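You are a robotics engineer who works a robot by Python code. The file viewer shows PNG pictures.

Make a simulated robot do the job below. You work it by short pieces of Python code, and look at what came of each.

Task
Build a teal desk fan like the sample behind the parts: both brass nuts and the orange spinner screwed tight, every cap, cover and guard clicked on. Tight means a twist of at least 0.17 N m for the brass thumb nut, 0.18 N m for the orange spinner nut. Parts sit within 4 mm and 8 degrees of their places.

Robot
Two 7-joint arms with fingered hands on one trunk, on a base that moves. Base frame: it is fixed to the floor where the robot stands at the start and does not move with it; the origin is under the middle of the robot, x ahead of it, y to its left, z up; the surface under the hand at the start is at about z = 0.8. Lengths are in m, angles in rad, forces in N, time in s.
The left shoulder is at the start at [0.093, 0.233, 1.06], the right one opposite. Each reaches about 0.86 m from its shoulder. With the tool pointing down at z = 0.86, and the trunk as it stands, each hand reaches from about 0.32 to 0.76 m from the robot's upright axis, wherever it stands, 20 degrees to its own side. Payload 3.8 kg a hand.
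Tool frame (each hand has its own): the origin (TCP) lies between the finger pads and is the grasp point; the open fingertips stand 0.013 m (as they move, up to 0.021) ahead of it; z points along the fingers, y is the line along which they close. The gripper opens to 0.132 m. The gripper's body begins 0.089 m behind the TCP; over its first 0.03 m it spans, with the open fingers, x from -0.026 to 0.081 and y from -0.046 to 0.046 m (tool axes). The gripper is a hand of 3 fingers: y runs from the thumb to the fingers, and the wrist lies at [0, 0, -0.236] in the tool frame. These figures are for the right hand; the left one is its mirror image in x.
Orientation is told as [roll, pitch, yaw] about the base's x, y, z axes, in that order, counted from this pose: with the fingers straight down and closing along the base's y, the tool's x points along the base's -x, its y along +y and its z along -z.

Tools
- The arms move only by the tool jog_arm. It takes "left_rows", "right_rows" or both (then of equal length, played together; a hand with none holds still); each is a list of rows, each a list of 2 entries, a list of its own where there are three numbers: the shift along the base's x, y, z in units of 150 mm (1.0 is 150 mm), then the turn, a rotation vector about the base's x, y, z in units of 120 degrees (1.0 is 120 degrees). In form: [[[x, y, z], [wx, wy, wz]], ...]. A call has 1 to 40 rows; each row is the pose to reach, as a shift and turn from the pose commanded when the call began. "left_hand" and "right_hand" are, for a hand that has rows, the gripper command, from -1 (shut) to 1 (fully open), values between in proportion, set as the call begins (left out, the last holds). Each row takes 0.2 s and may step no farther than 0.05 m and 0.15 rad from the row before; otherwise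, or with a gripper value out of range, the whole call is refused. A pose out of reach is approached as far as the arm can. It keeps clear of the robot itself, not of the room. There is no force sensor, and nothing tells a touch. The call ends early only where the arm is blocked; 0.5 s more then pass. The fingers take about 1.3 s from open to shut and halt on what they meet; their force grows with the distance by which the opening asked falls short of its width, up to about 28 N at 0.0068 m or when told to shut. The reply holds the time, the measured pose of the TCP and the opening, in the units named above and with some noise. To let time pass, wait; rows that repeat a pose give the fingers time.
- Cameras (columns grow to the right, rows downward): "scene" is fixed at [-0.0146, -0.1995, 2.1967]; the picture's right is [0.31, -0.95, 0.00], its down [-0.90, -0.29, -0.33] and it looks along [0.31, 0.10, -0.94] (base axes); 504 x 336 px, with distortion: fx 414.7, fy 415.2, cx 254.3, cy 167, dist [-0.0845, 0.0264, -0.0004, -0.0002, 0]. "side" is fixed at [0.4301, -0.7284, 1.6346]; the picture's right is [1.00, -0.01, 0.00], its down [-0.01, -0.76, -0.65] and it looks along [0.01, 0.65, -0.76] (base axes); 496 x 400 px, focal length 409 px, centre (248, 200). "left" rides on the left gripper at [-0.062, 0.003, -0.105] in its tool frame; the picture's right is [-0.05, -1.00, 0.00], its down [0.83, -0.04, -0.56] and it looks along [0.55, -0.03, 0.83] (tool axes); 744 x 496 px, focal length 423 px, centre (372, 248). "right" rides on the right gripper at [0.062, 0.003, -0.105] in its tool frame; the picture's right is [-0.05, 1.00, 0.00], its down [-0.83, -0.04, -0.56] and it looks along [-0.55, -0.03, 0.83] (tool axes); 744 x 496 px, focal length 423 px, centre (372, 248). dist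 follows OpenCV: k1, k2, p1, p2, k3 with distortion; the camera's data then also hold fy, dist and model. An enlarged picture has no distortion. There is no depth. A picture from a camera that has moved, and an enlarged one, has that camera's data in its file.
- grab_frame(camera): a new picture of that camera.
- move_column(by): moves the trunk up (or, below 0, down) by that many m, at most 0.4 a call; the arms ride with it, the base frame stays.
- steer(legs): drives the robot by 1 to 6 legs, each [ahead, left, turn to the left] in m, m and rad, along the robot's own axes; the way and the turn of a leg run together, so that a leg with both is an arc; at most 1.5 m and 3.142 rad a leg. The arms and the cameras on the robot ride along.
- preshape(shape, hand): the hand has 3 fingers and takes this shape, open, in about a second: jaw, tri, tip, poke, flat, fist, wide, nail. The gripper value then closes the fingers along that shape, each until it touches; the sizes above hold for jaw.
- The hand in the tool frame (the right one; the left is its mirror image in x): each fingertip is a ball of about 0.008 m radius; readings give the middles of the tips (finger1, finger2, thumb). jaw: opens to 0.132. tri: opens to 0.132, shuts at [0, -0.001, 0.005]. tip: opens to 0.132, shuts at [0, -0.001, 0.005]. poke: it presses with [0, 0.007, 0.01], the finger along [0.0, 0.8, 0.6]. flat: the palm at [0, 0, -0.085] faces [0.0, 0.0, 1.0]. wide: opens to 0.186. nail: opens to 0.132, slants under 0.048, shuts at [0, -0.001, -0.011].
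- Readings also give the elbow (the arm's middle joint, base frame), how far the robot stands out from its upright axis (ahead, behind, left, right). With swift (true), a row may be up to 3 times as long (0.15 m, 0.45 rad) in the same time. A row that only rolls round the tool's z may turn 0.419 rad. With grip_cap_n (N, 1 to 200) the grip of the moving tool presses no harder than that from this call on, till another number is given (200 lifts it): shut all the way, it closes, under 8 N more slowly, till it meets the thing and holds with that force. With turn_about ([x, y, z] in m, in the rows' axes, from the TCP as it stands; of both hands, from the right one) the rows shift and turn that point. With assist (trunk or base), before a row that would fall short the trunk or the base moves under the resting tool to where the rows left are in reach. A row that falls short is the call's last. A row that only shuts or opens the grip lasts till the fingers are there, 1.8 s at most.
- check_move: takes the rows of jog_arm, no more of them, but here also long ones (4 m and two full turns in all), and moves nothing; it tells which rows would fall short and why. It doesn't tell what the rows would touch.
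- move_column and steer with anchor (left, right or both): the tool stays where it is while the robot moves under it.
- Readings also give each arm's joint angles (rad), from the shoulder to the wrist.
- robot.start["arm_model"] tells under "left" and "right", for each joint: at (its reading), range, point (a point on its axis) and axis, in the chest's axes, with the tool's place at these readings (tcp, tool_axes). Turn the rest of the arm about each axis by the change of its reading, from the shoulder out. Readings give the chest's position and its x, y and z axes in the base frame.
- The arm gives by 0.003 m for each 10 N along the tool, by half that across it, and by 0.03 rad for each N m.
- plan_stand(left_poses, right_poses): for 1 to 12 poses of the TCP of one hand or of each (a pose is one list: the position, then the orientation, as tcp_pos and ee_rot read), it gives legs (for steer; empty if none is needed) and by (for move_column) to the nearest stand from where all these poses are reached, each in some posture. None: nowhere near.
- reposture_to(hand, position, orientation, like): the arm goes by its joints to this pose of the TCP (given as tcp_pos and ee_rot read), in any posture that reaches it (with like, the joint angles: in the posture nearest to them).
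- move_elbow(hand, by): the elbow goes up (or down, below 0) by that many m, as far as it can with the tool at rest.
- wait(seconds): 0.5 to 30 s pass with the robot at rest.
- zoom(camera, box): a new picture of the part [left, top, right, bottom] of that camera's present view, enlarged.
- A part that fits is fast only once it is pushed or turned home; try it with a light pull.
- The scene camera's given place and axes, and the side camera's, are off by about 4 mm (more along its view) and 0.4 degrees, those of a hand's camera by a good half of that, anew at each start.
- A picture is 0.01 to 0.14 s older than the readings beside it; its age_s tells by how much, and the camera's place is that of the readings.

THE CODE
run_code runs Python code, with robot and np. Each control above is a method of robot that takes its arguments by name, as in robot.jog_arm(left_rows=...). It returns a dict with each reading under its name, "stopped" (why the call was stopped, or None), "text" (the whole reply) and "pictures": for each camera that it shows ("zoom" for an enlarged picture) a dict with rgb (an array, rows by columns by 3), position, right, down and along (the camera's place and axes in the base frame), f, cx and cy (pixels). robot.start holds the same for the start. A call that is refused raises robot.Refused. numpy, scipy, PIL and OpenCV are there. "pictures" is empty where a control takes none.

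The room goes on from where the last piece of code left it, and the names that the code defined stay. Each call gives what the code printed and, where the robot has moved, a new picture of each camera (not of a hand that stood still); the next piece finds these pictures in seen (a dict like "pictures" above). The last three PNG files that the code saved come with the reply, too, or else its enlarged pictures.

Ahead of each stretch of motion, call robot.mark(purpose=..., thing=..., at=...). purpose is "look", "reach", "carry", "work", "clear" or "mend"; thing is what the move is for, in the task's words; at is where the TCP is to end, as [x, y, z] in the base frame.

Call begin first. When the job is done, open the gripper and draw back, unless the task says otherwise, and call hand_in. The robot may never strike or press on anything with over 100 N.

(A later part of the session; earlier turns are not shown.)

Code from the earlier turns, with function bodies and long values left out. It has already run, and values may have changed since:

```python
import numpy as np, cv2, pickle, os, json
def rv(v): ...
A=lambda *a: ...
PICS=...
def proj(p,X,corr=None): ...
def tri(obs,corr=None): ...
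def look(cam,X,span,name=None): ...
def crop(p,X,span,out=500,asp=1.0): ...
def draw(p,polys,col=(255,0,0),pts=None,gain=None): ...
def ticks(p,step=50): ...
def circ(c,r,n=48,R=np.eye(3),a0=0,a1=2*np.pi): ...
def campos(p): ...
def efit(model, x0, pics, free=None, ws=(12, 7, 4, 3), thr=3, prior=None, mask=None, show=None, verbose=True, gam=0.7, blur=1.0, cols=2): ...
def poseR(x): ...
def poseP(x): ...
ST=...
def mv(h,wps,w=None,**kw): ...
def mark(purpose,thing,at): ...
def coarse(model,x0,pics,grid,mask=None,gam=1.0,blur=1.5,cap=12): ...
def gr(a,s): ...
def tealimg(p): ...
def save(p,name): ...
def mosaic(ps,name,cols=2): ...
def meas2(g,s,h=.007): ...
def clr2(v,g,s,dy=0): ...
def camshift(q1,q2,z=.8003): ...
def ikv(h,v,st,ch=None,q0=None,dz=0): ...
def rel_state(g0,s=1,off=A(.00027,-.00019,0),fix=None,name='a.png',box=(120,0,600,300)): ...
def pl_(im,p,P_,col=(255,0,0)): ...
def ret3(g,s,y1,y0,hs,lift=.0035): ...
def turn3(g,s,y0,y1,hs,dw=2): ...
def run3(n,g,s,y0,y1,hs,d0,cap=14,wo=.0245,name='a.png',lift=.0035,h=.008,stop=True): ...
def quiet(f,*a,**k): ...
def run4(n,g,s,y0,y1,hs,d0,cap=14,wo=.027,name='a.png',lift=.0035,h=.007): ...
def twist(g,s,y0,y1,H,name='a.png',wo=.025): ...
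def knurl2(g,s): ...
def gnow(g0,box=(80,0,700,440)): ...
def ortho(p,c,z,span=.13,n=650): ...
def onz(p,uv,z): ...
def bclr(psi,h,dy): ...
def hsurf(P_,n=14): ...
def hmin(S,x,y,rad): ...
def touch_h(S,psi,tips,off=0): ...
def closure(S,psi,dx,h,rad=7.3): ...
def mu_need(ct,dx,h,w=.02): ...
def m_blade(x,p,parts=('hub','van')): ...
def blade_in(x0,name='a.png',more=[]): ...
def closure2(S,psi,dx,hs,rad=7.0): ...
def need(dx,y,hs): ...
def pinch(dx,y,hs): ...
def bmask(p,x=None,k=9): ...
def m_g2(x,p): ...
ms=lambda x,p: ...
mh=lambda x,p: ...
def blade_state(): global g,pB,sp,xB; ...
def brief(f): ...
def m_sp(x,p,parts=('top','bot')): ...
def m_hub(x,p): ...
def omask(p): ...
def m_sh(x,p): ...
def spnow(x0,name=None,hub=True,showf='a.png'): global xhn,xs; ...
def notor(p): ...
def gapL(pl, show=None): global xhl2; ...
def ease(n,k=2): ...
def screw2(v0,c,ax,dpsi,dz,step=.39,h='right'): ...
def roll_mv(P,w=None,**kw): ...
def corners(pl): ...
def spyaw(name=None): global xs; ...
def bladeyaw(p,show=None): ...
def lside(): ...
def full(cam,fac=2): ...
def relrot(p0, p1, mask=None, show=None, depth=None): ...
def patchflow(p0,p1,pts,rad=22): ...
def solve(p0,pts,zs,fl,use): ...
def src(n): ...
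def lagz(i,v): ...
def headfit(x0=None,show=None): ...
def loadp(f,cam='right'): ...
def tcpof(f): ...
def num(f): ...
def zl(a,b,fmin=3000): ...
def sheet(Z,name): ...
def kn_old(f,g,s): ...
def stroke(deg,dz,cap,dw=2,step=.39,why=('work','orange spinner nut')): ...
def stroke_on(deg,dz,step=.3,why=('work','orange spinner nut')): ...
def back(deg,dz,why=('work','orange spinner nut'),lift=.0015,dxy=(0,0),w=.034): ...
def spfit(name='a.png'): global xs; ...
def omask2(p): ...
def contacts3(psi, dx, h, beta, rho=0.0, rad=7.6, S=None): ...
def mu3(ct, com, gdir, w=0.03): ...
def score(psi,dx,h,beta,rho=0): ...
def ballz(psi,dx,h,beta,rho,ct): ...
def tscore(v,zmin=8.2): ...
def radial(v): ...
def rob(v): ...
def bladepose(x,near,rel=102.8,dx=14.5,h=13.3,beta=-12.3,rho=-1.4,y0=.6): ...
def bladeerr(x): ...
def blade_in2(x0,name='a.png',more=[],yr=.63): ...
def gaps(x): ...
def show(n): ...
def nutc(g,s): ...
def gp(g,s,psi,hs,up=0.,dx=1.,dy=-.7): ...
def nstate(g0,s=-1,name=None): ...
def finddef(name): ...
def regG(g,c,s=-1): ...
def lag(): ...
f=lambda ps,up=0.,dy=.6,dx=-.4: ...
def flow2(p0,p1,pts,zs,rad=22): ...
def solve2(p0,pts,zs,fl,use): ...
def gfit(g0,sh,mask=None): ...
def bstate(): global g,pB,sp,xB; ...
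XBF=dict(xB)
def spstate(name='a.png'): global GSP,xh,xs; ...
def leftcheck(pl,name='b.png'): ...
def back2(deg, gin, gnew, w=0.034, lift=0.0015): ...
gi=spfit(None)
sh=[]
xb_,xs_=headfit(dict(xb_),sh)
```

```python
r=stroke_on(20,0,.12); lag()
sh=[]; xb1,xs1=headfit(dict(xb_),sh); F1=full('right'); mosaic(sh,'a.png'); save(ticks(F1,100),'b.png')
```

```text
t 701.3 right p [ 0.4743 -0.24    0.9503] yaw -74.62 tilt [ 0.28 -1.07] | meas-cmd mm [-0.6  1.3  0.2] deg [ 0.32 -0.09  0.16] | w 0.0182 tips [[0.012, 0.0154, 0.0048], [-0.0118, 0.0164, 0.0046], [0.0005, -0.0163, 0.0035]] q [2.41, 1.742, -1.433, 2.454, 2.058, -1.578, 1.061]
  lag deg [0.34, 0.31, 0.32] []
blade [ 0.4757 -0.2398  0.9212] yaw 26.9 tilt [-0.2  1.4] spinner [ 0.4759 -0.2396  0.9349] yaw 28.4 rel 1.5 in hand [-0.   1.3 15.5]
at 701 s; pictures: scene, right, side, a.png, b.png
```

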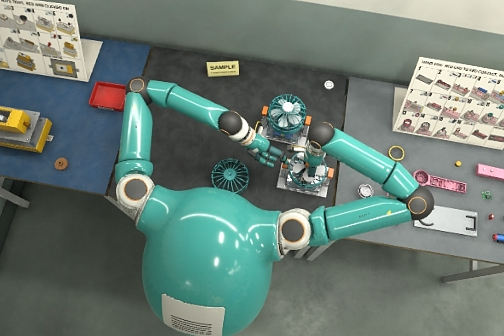

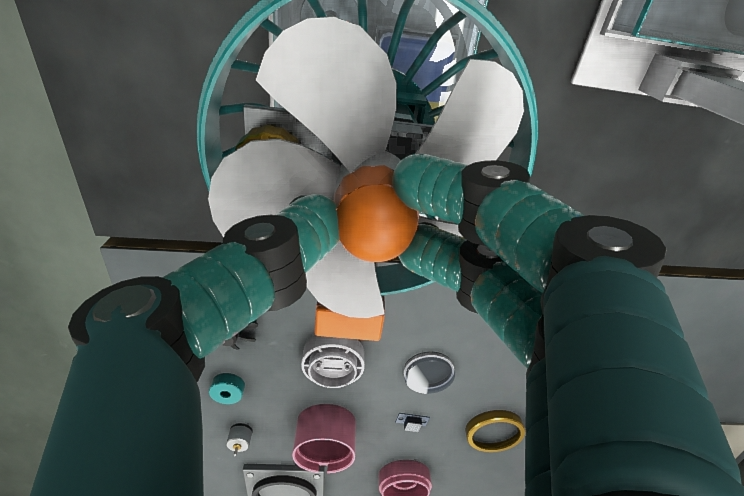

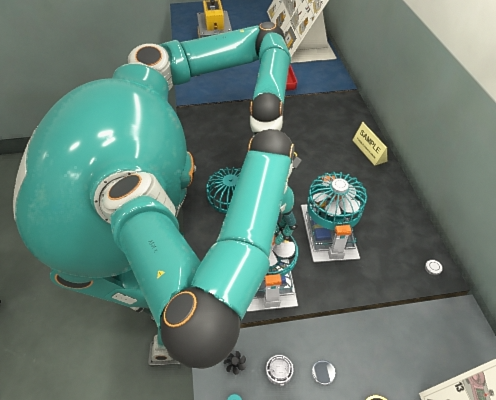

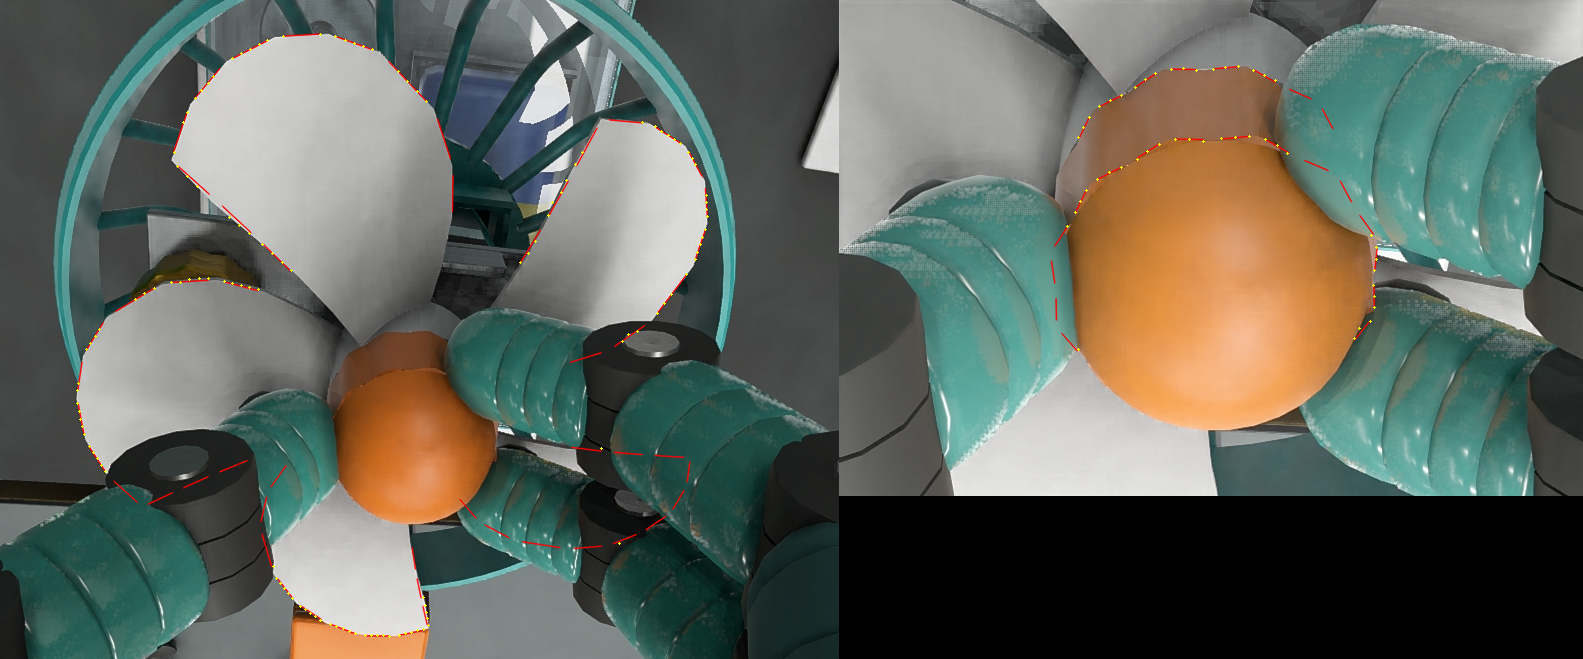

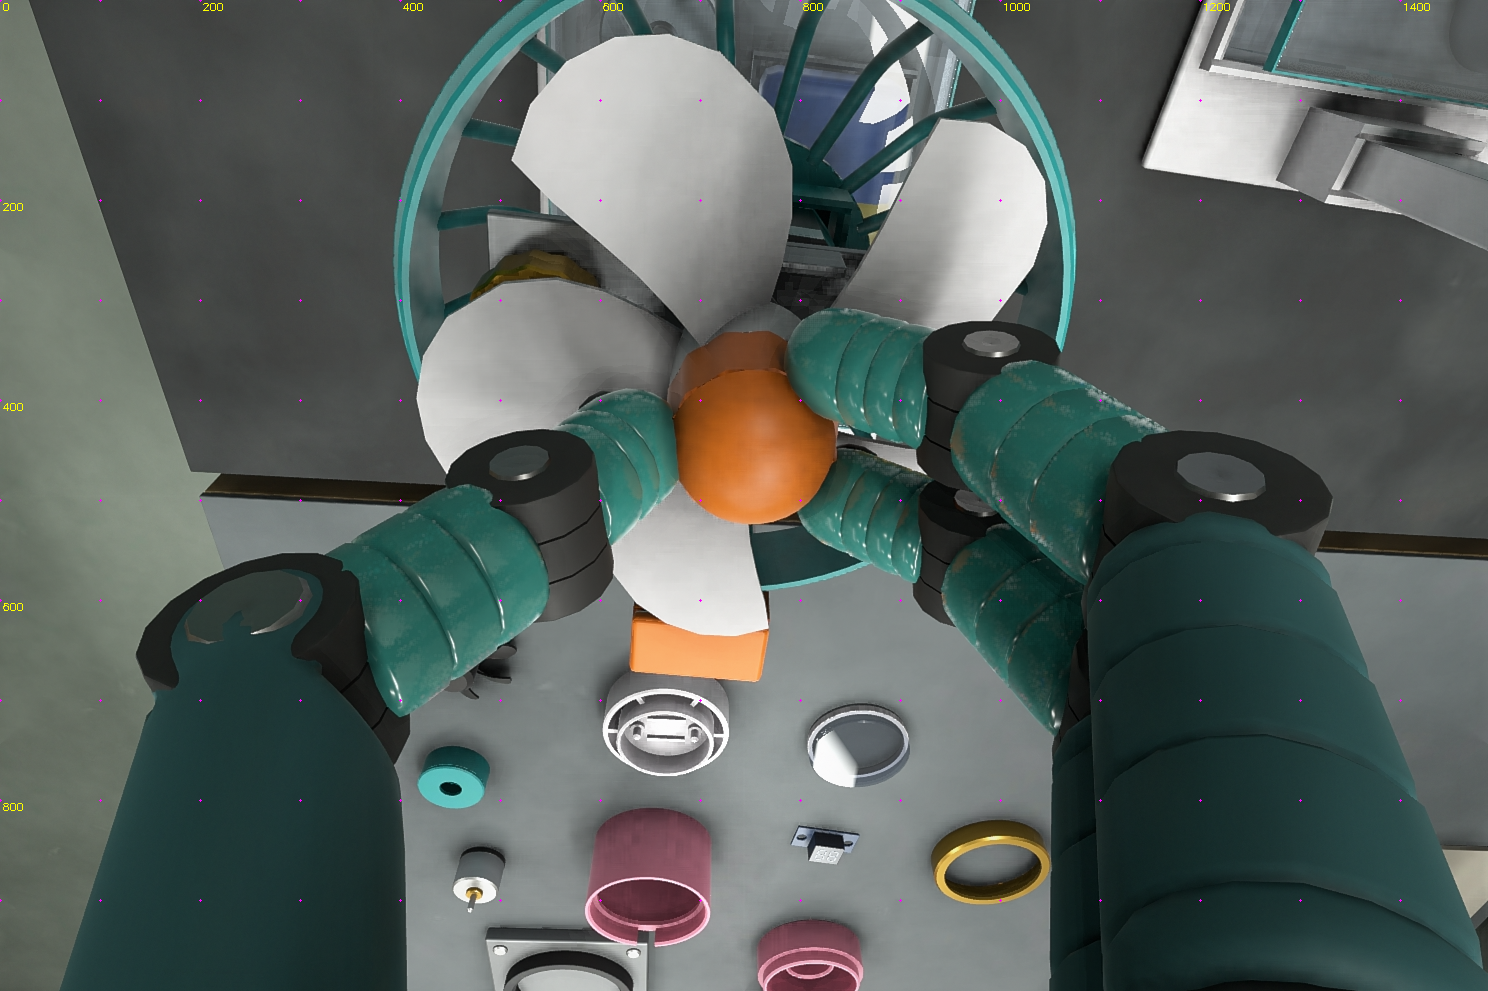

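```python
r=stroke_on(14,0,.1); lag()
sh=[]; xb1,xs1=headfit(dict(xb1),sh); Fa=F1; F1=full('right')
u=ST['cmd']['right'].copy(); mark('clear','orange spinner nut',u)
r=mv('right',u[None],.036,contact='right'); lag(); F2=full('right')
pa=[(451,788),(475,893),(500,950),(633,953),(665,728),(825,850),(845,780),(938,865),(810,970),(1146,165),(1212,66),(1272,68),(1328,200),(205,492),(192,468)]
zs=[.81,.82,.805,.805,.82,.81,.805,.805,.82,.803,.806,.825,.824,.795,.8]
X=np.array([onz(Fa,p,z) for p,z in zip(pa,zs)]); uv=proj(F1,X); ok=(uv[:,0]>25)&(uv[:,0]<1460)&(uv[:,1]>25)&(uv[:,1]<965)
pts=[tuple(int(k) for k in p) for p in uv[ok]]; zs=list(np.array(zs)[ok])
fl=patchflow(F1,F2,pts)
for p_,f_ in zip(pts,fl): print(p_,f_.round(2))
solve(F1,pts,zs,fl,(fl[:,2]>.97))
xb2,xs2=headfit(dict(xb1),sh); mosaic(sh,'a.png')
```

```text
t 702.5 right p [ 0.4749 -0.2398  0.9505] yaw -88.17 tilt [-0.13 -0.9 ] | meas-cmd mm [-0.1  1.2  0.4] deg [ 0.77 -0.13  0.39] | w 0.0182 tips [[0.012, 0.0154, 0.0048], [-0.0118, 0.0164, 0.0046], [0.0005, -0.0163, 0.0035]] q [2.407, 1.733, -1.429, 2.45, 2.058, -1.585, 1.302]
  lag deg [0.7, 0.8, 0.77] []
blade [ 0.476  -0.24    0.9215] yaw 26.0 tilt [-0.1  2.4] spinner [ 0.4763 -0.2401  0.9346] yaw 16.7 rel 20.7 in hand [-0.3  1.2 15.9]
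t 703.6 right p [ 0.4757 -0.2409  0.951 ] yaw -88.93 tilt [-0.11 -0.96] | meas-cmd mm [0.8 0.1 0.9] deg [ 0.01 -0.11  0.33] | w 0.0364 tips [[0.012, 0.0264, 0.0049], [-0.0117, 0.0259, 0.004], [-0.0003, -0.0269, 0.0036]] q [2.409, 1.733, -1.428, 2.449, 2.059, -1.587, 1.314]
  lag deg [0.02, 0.11, 0.01] []
(599, 815) [ 7.19 -0.57  1.  ]
(642, 911) [ 8.22 -1.08  1.  ]
(680, 962) [ 8.87 -1.3   1.  ]
(808, 949) [ 8.56 -2.33  1.  ]
(786, 726) [ 5.98 -2.3   0.99]
(976, 823) [ 7.11 -3.86  1.  ]
(981, 749) [ 7.59 -3.82  1.  ]
(1099, 821) [nan nan  0.]
(988, 945) [ 8.61 -3.7   1.  ]
(1155, 56) [-2.14 -7.48  1.  ]
(1367, 42) [ -1.64 -10.69   1.  ]
(323, 578) [-9.05 -5.76  0.28]
(306, 559) [-1.29 -5.27  0.78]
shift mm [-0.29  0.09 -0.69] rot deg (tool) [-0.064 -0.018  0.712] sd [0.034 0.026 0.016] rms 1.43 -> twist Nm 0.414
blade [ 0.4767 -0.241   0.921 ] yaw 28.1 tilt [0.  0.5] spinner [ 0.4763 -0.241   0.9343] yaw 18.7 rel 20.6 in hand [-0.1  0.3 16.7]
at 704 s; pictures: scene, right, side, a.png
```

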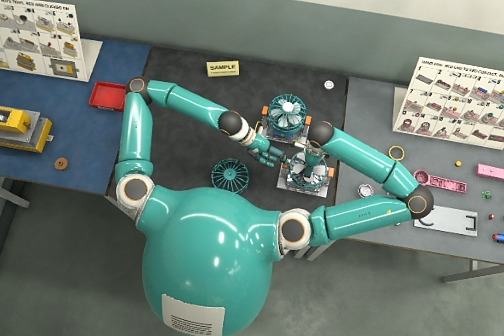

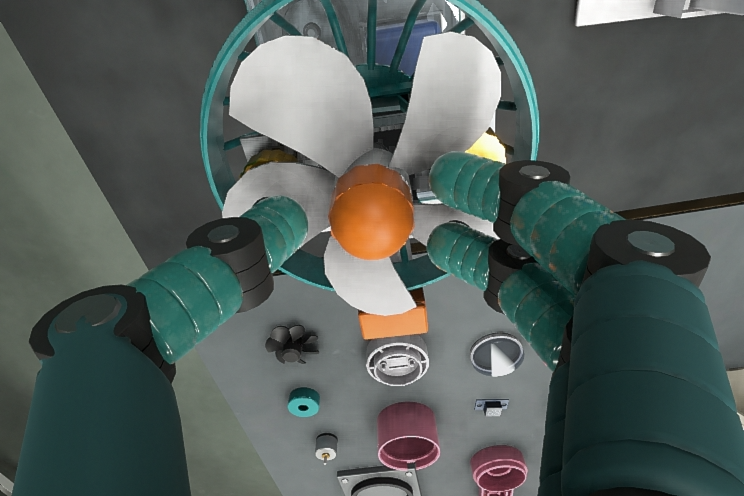

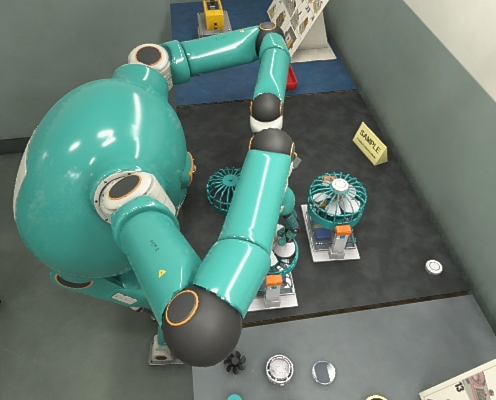

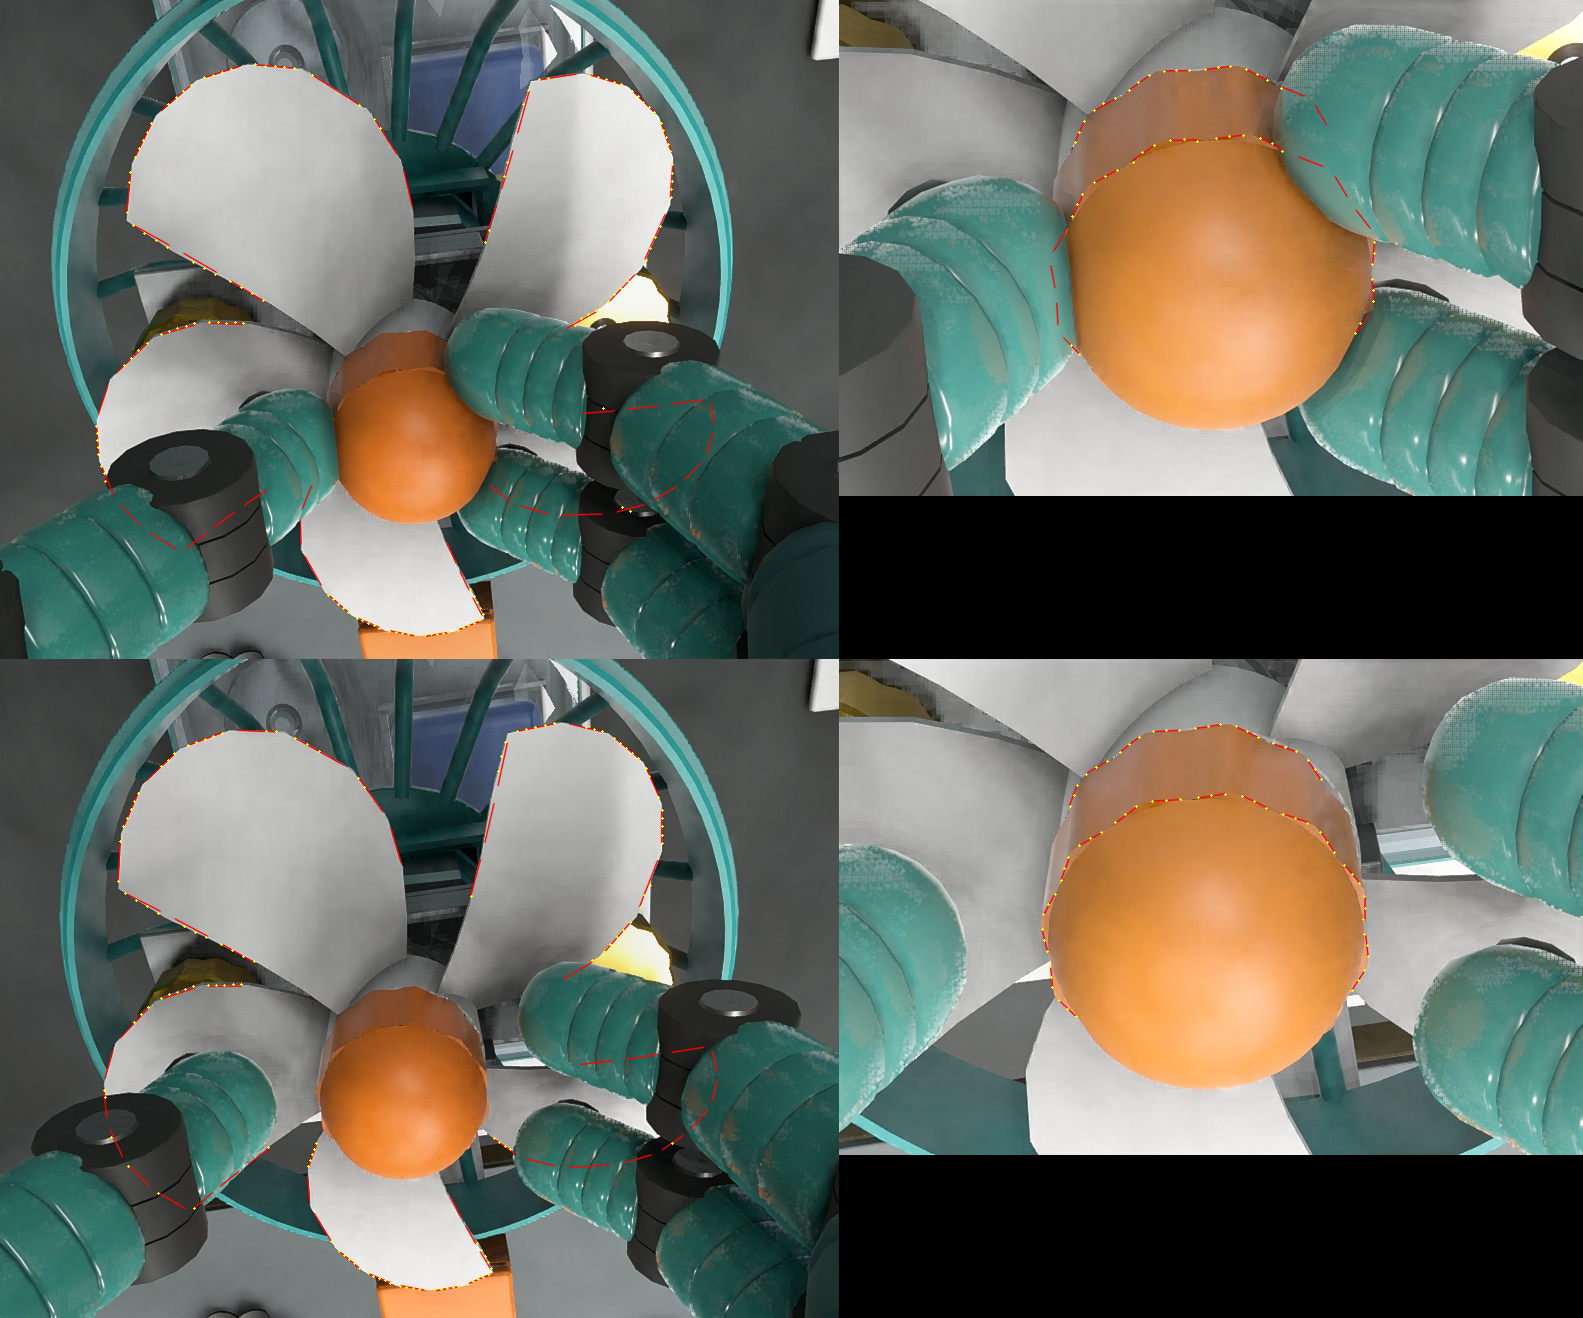

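```python
ST['con']['right']=False
FGc=A(.3884,.0055,.83); SMc=A(.636,-.118,.94)
for n in ['left_fg2','left_fg3','r_sam','r_sam2','sam_l']:
    p=PICS[n]; print(n,p['cam'],p['rgb'].shape,campos(p).round(3),round(p['f']))
ps=look('side',FGc,.17); 
mosaic([crop('left_fg2',FGc,.17,850),crop('left_fg3',FGc,.17,850),ps],'a.png')
mosaic([crop('r_sam',SMc,.2,850),crop('r_sam2',SMc,.2,850),crop('sam_l',SMc,.2,850),look('side',SMc,.22)],'b.png')
print([k for k in PICS if 'fg' in k or 'sam' in k]); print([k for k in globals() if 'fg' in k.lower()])
```

```text
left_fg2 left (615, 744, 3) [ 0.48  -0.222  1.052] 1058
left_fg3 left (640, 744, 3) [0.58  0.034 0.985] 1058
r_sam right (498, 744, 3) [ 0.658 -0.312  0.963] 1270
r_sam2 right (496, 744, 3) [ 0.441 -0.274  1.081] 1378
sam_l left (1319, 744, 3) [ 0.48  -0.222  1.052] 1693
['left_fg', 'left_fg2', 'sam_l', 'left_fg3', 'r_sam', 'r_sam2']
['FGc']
at 704 s; pictures: a.png, b.png
```

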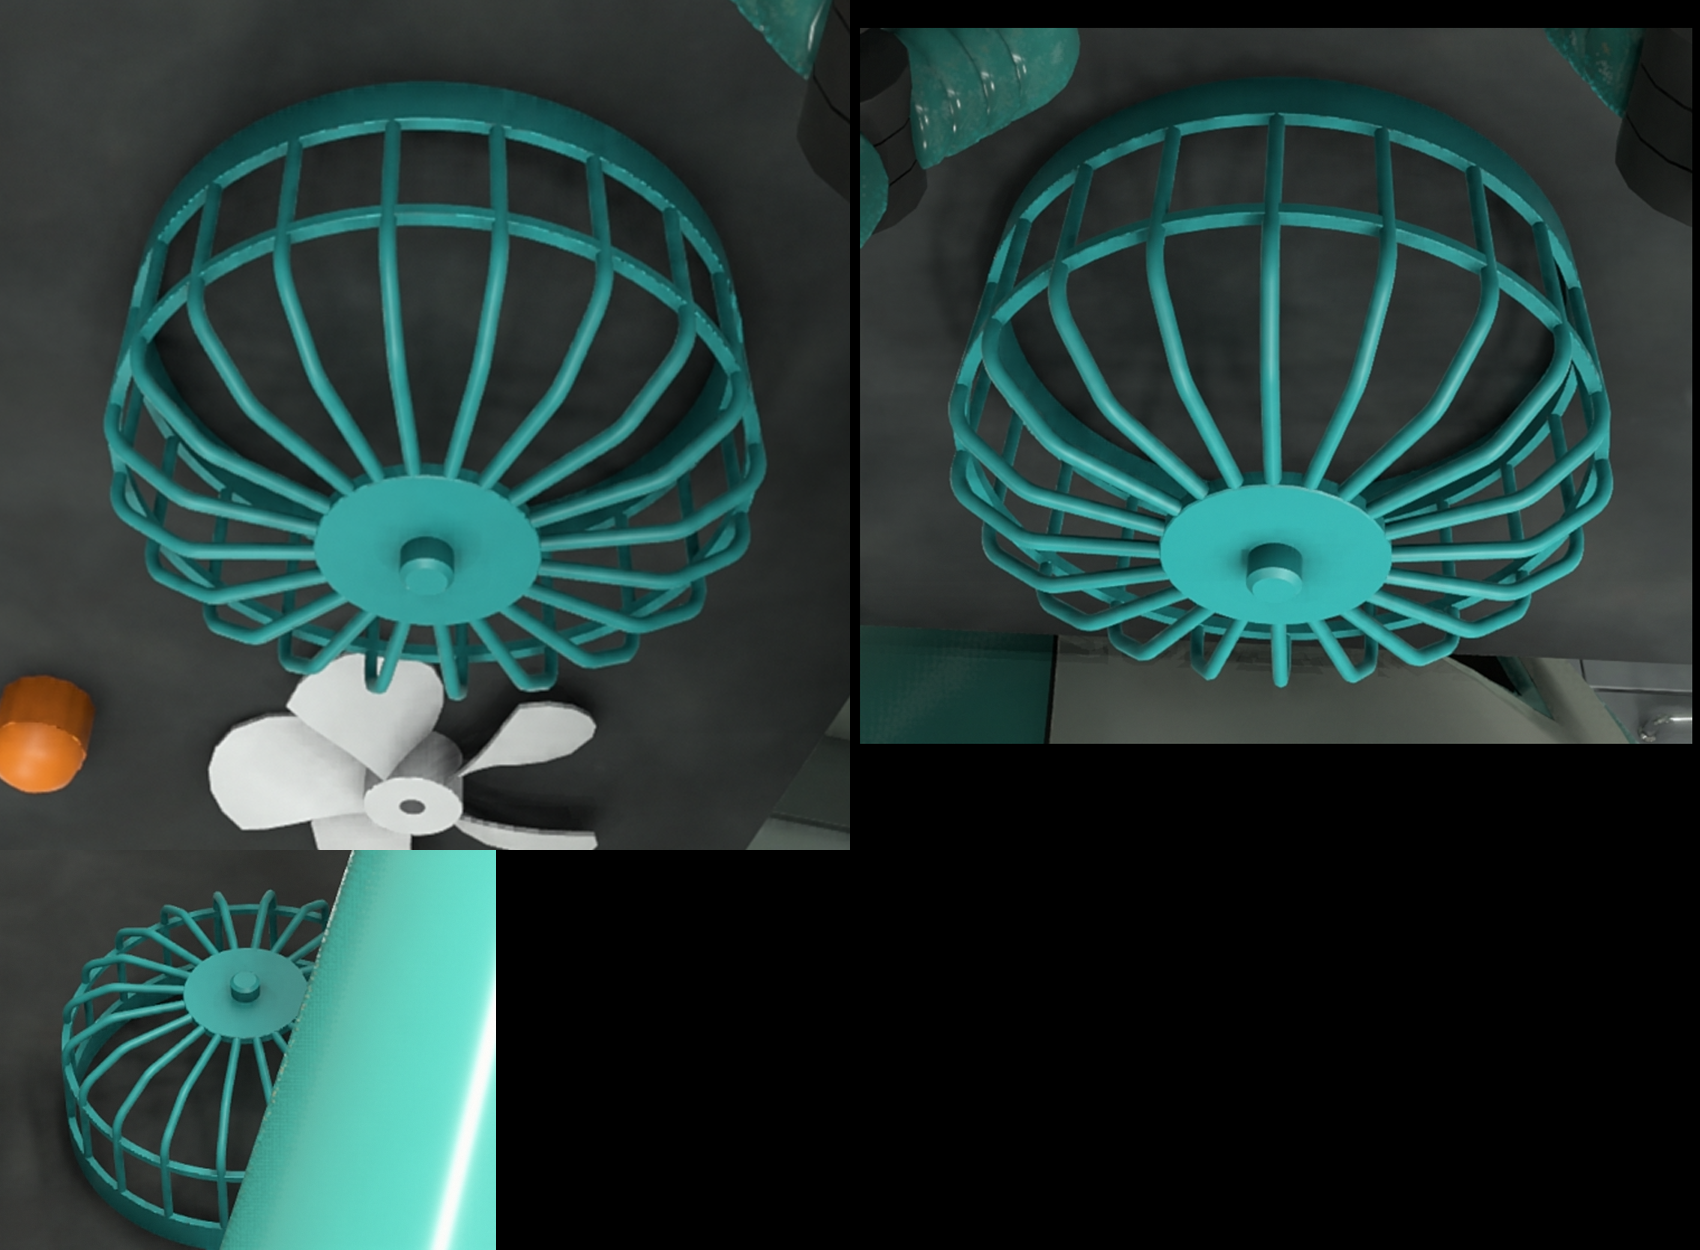

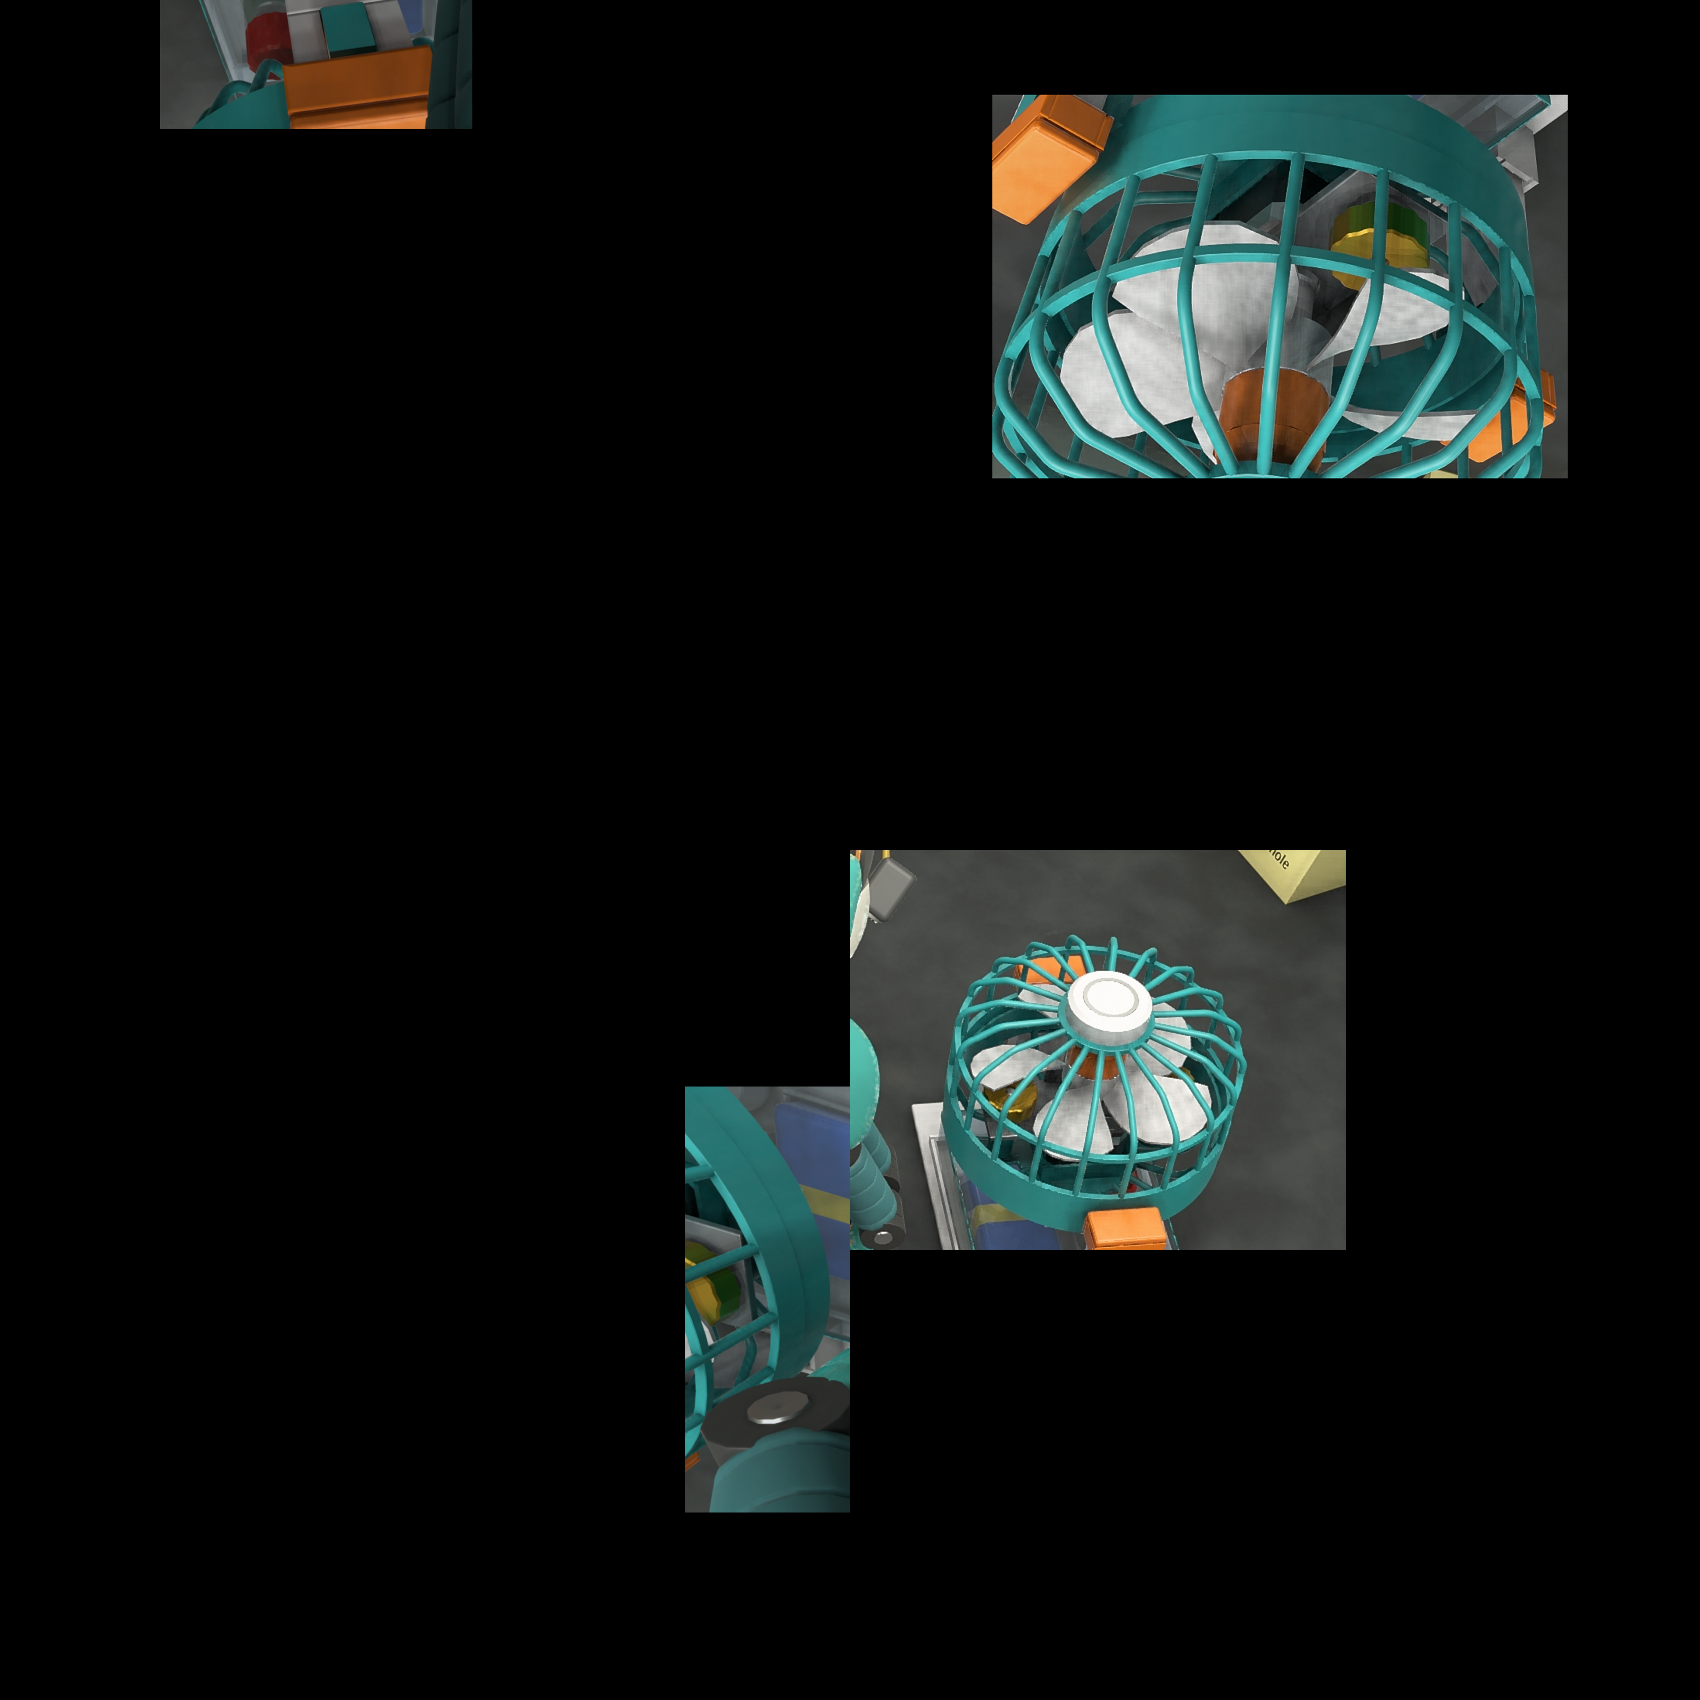

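```python
FD=dict(rb=.06325,hb=.012,ri=.0605,zm=.033,tm=.003,rd=.018,zd=.056,rp=.0045,zp=.0627,rpt=.0035)
def m_fg(x,p,parts=('bot','band','mid','disc','peg')):
    R=poseR(x); c=poseP(x); g=lambda k:x.get(k,FD[k]); w=R[:,2]; v=R.T@(campos(p)-c); a=p.setdefault('_vis',{}).setdefault('fga',(np.arctan2(v[1],v[0]),np.arccos(min(.99,.06325/max(np.hypot(v[0],v[1]),1e-3))))); a,b=a; o=[]
    if 'bot' in parts and b>.3: o.append(circ(c,g('rb'),50,R,a-b*.9,a+b*.9))
    if 'band' in parts: o+=[circ(c+w*g('hb'),g('ri'),60,R,a-1.,a+1.),circ(c+w*g('hb'),g('rb'),60,R,a-1.,a+1.)]
    if 'mid' in parts: o+=[circ(c+w*g('zm'),g('ri'),70,R,a-1.2,a+1.2),circ(c+w*(g('zm')-g('tm')),g('rb'),70,R,a-min(b,1.2)*.9,a+min(b,1.2)*.9)]
    if 'disc' in parts: o.append(circ(c+w*g('zd'),g('rd'),60,R))
    if 'peg' in parts: o+=[circ(c+w*g('zp'),g('rpt'),20,R),circ(c+w*g('zd'),g('rp'),14,R,a-1.2,a+1.2)]
    return o
ps=[crop('left_fg2',FGc,.17,850),crop('left_fg3',FGc,.17,850)]
O={'disc':{0:(427,550),1:(426,554)},'peg':{0:(426,575),1:(425,587)}}
for k,o in O.items(): print(k,tri([(ps[i],uv) for i,uv in o.items()]))
x0=dict(x=.3884,y=.0055,z=.8003,yaw=0,rx=0,ry=0)
mosaic([draw(p,m_fg(x0,p)) for p in ps],'a.png')
```

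```text
disc (array([0.3882, 0.0049, 0.8592]), array([0.98, 0.98]))
peg (array([0.3882, 0.0047, 0.8652]), array([0.62, 0.62]))
at 704 s; pictures: a.png
```

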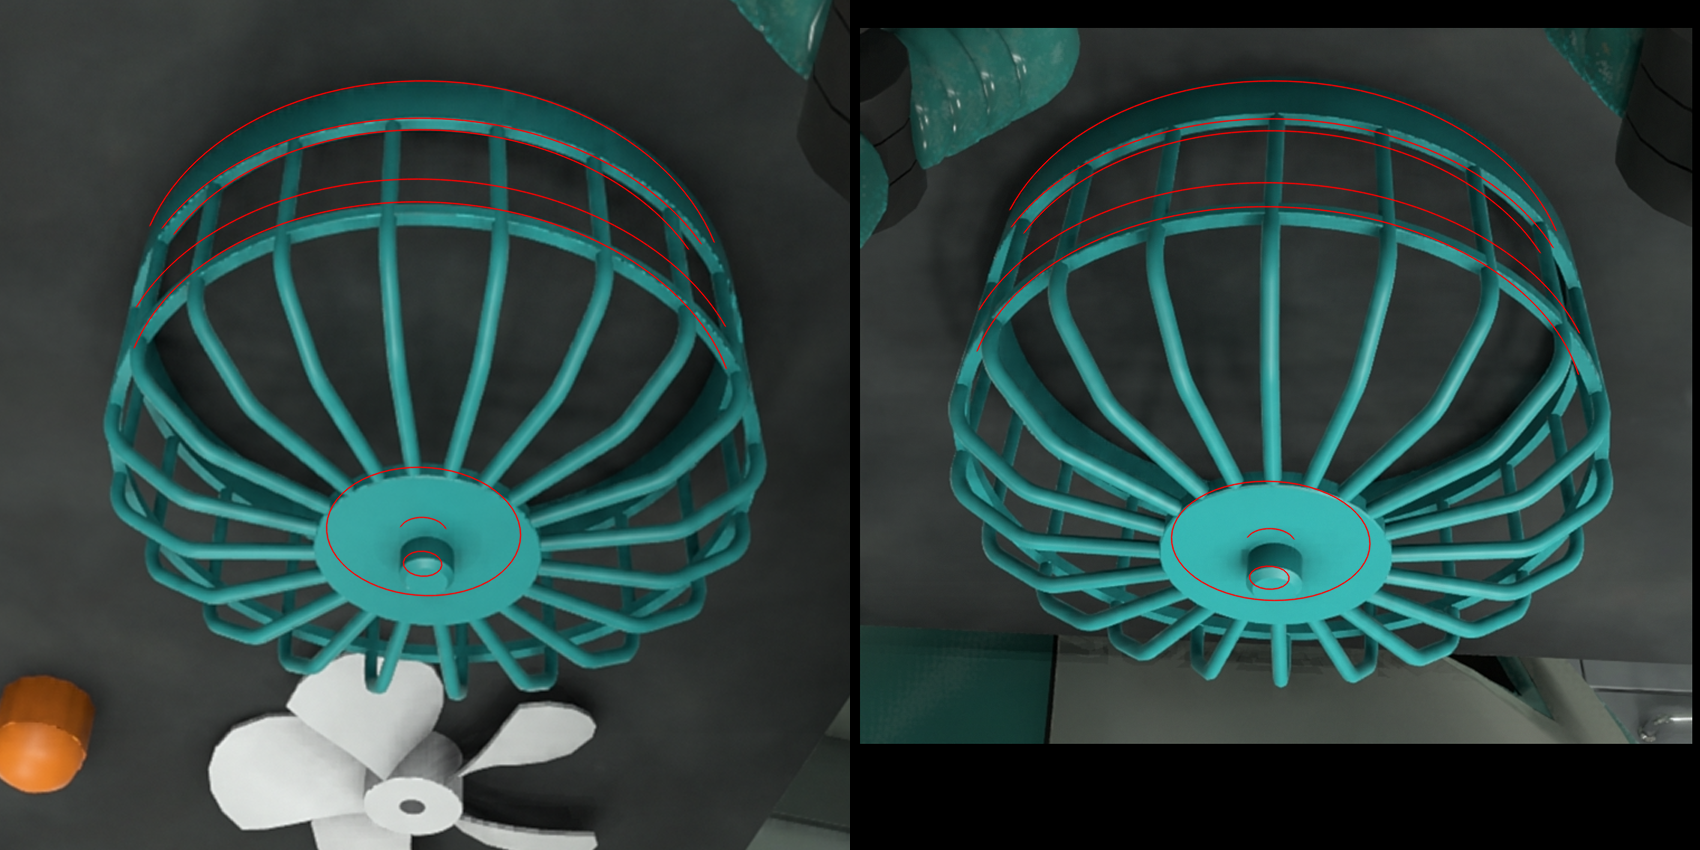

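```python
FD.update(zm=.0385,tm=.0022,rd=.0205,zd=.059,zp=.0655,rp=.0048,rpt=.0036)
fits=[];sh=[]
for p in ps:
    x=dict(x0,x=.3886,y=.0048,**FD)
    x=coarse(m_fg,x,[p],dict(x=gr(.002,.0002),y=gr(.002,.0002)),gam=1.)
    x=efit(m_fg,x,[p],free=['x','y','rb','hb','ri','zm','tm','rd','zd','zp','rp'],ws=(6,4,3,3),gam=1.,show=sh,prior=dict(rb=.0005,ri=.001)); fits.append(x)
mosaic(sh,'a.png')
```

```text
{'x': 0.38758, 'y': 0.0054, 'z': 0.8003, 'yaw': 0.0, 'rx': 0.0, 'ry': 0.0, 'rb': 0.06342, 'hb': 0.01167, 'ri': 0.06062, 'zm': 0.0392, 'tm': 0.00245, 'rd': 0.02091, 'zd': 0.06021, 'rp': 0.00473, 'zp': 0.0663, 'rpt': 0.0036} med res 0.35 px, inl 0.92 n 382 sd [0.06 0.13 0.11 0.1  0.11 0.12 0.11 0.05 0.13 0.16 0.09]
{'x': 0.38994, 'y': 0.0048, 'z': 0.8003, 'yaw': 0.0, 'rx': 0.0, 'ry': 0.0, 'rb': 0.06287, 'hb': 0.01156, 'ri': 0.06021, 'zm': 0.03883, 'tm': 0.00249, 'rd': 0.0208, 'zd': 0.05982, 'rp': 0.00467, 'zp': 0.06586, 'rpt': 0.0036} med res 0.34 px, inl 0.93 n 377 sd [0.14 0.04 0.11 0.1  0.11 0.11 0.1  0.06 0.11 0.12 0.1 ]
at 704 s; pictures: a.png
```

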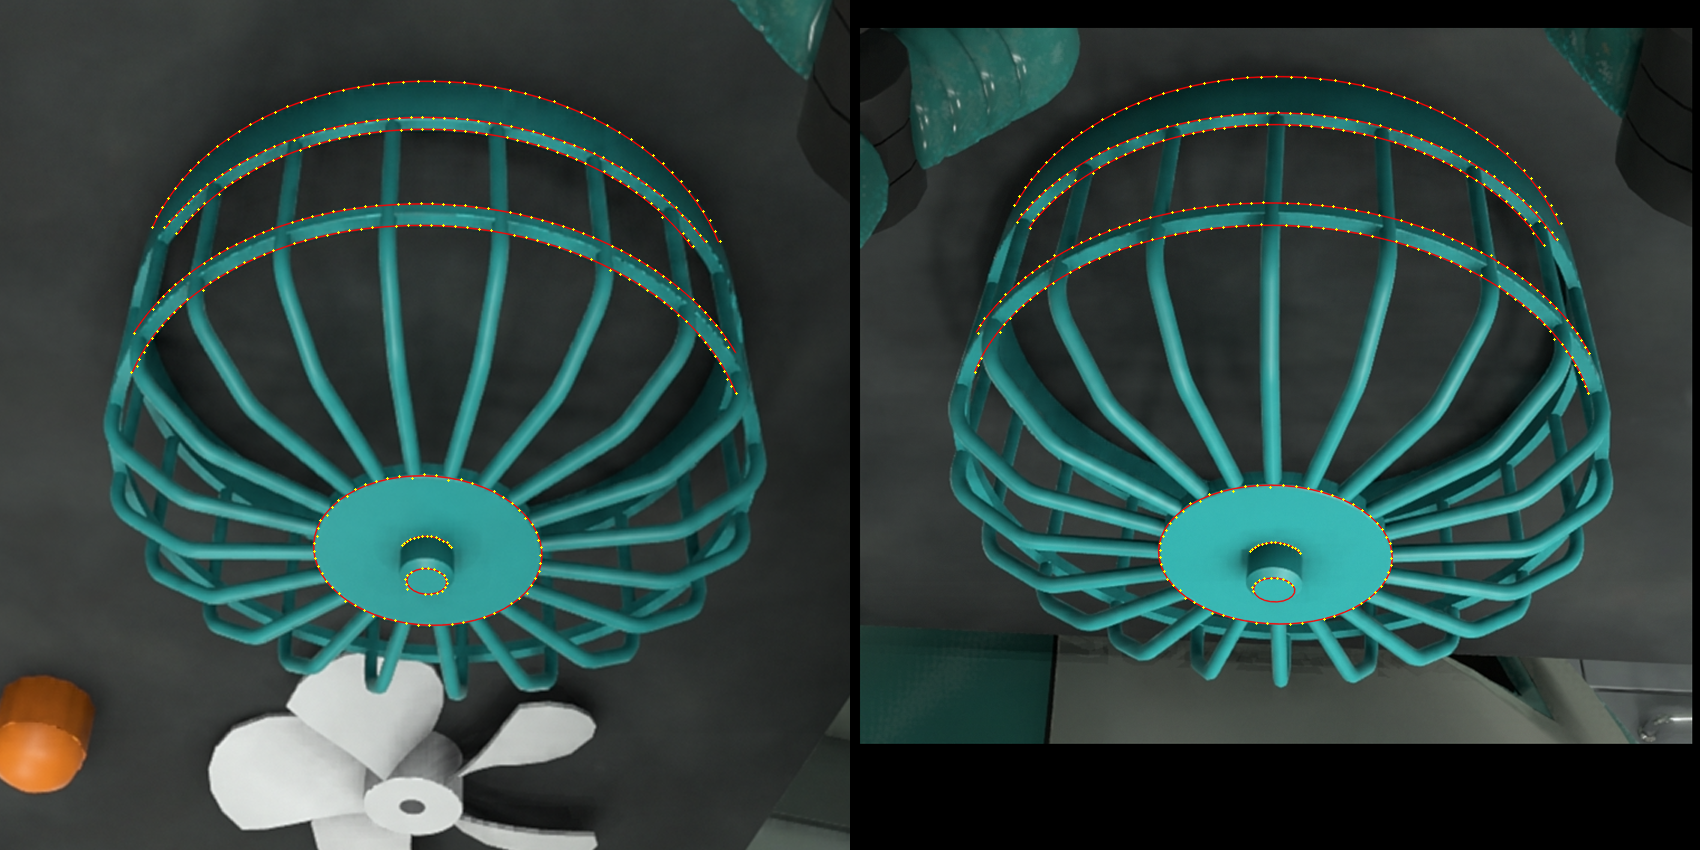

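```python
FD.update(rb=.06325,hb=.0116,ri=.0605,zm=.0391,tm=.0025,rd=.02085,zd=.060,rp=.0047,zp=.0661)
def wirescan(p,x,r,z,arc=None):
    an=np.radians(np.arange(0,360,.25)); R=rv([x.get('rx',0),x.get('ry',0),0]); Pn=poseP(x)+np.c_[r*np.cos(an),r*np.sin(an),z+0*an]@R.T; uv=(proj(p,Pn)-.5).astype(np.float32)
    img=tealimg(p); v=cv2.remap(img,uv[None,:,0],uv[None,:,1],cv2.INTER_LINEAR)[0]; H,Wd=img.shape; ok=(uv[:,0]>2)&(uv[:,0]<Wd-2)&(uv[:,1]>2)&(uv[:,1]<H-2)&(p['rgb'][np.clip(uv[:,1].astype(int),0,H-1),np.clip(uv[:,0].astype(int),0,Wd-1)].sum(1)>0)
    if arc is not None:
        cp=campos(p)-poseP(x); ok&=np.cos(an-np.arctan2(cp[1],cp[0]))>np.cos(arc)
    v=v-v[ok].mean(); best=max(((abs(np.sum(v[ok]*np.exp(1j*N*an[ok]))),N) for N in range(14,30)))
    N=best[1]; ph=np.degrees(np.angle(np.sum(v[ok]*np.exp(1j*N*an[ok]))))/N%(360/N); return N,round(ph,1),round(best[0]/ok.sum(),1)
for p,x in zip(ps,fits): print(wirescan(p,x,.0619,.024,1.),wirescan(p,x,.028,.0572))
# sample
psm=[crop('r_sam2',SMc,.17,850),look('side',SMc,.2),look('scene',SMc,.2)]; sh=[]
xsm=dict(x=.636,y=-.118,z=.9012,yaw=0,rx=0,ry=0)
for p in psm:
    m=lambda x,p:m_fg(x,p,('band','mid'))
    x=coarse(m,xsm,[p],dict(x=gr(.006,.0004),y=gr(.006,.0004)),gam=1.); x=efit(m,x,[p],free=['x','y'],ws=(4,3),gam=1.,show=sh)
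    print(wirescan(p,x,.0619,.024,1.),wirescan(p,x,.030,.057))
mosaic([ticks(q) for q in sh],'a.png'); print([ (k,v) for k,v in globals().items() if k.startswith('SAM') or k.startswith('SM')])
```

```text
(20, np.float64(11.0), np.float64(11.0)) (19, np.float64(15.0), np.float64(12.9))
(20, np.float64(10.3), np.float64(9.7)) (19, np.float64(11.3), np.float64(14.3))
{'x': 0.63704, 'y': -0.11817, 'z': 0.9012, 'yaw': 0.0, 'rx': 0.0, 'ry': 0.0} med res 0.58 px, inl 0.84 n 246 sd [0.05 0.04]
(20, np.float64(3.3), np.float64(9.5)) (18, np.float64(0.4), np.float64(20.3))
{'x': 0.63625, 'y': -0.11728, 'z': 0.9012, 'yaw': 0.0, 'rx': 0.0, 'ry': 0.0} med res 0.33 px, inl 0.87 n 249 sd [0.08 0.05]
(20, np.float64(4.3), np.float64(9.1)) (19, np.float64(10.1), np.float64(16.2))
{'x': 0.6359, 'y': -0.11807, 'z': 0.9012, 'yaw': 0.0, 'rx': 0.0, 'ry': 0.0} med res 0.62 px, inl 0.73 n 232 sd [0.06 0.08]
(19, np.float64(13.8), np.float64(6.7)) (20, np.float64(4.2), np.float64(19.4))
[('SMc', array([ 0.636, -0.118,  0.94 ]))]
at 704 s; pictures: a.png
```

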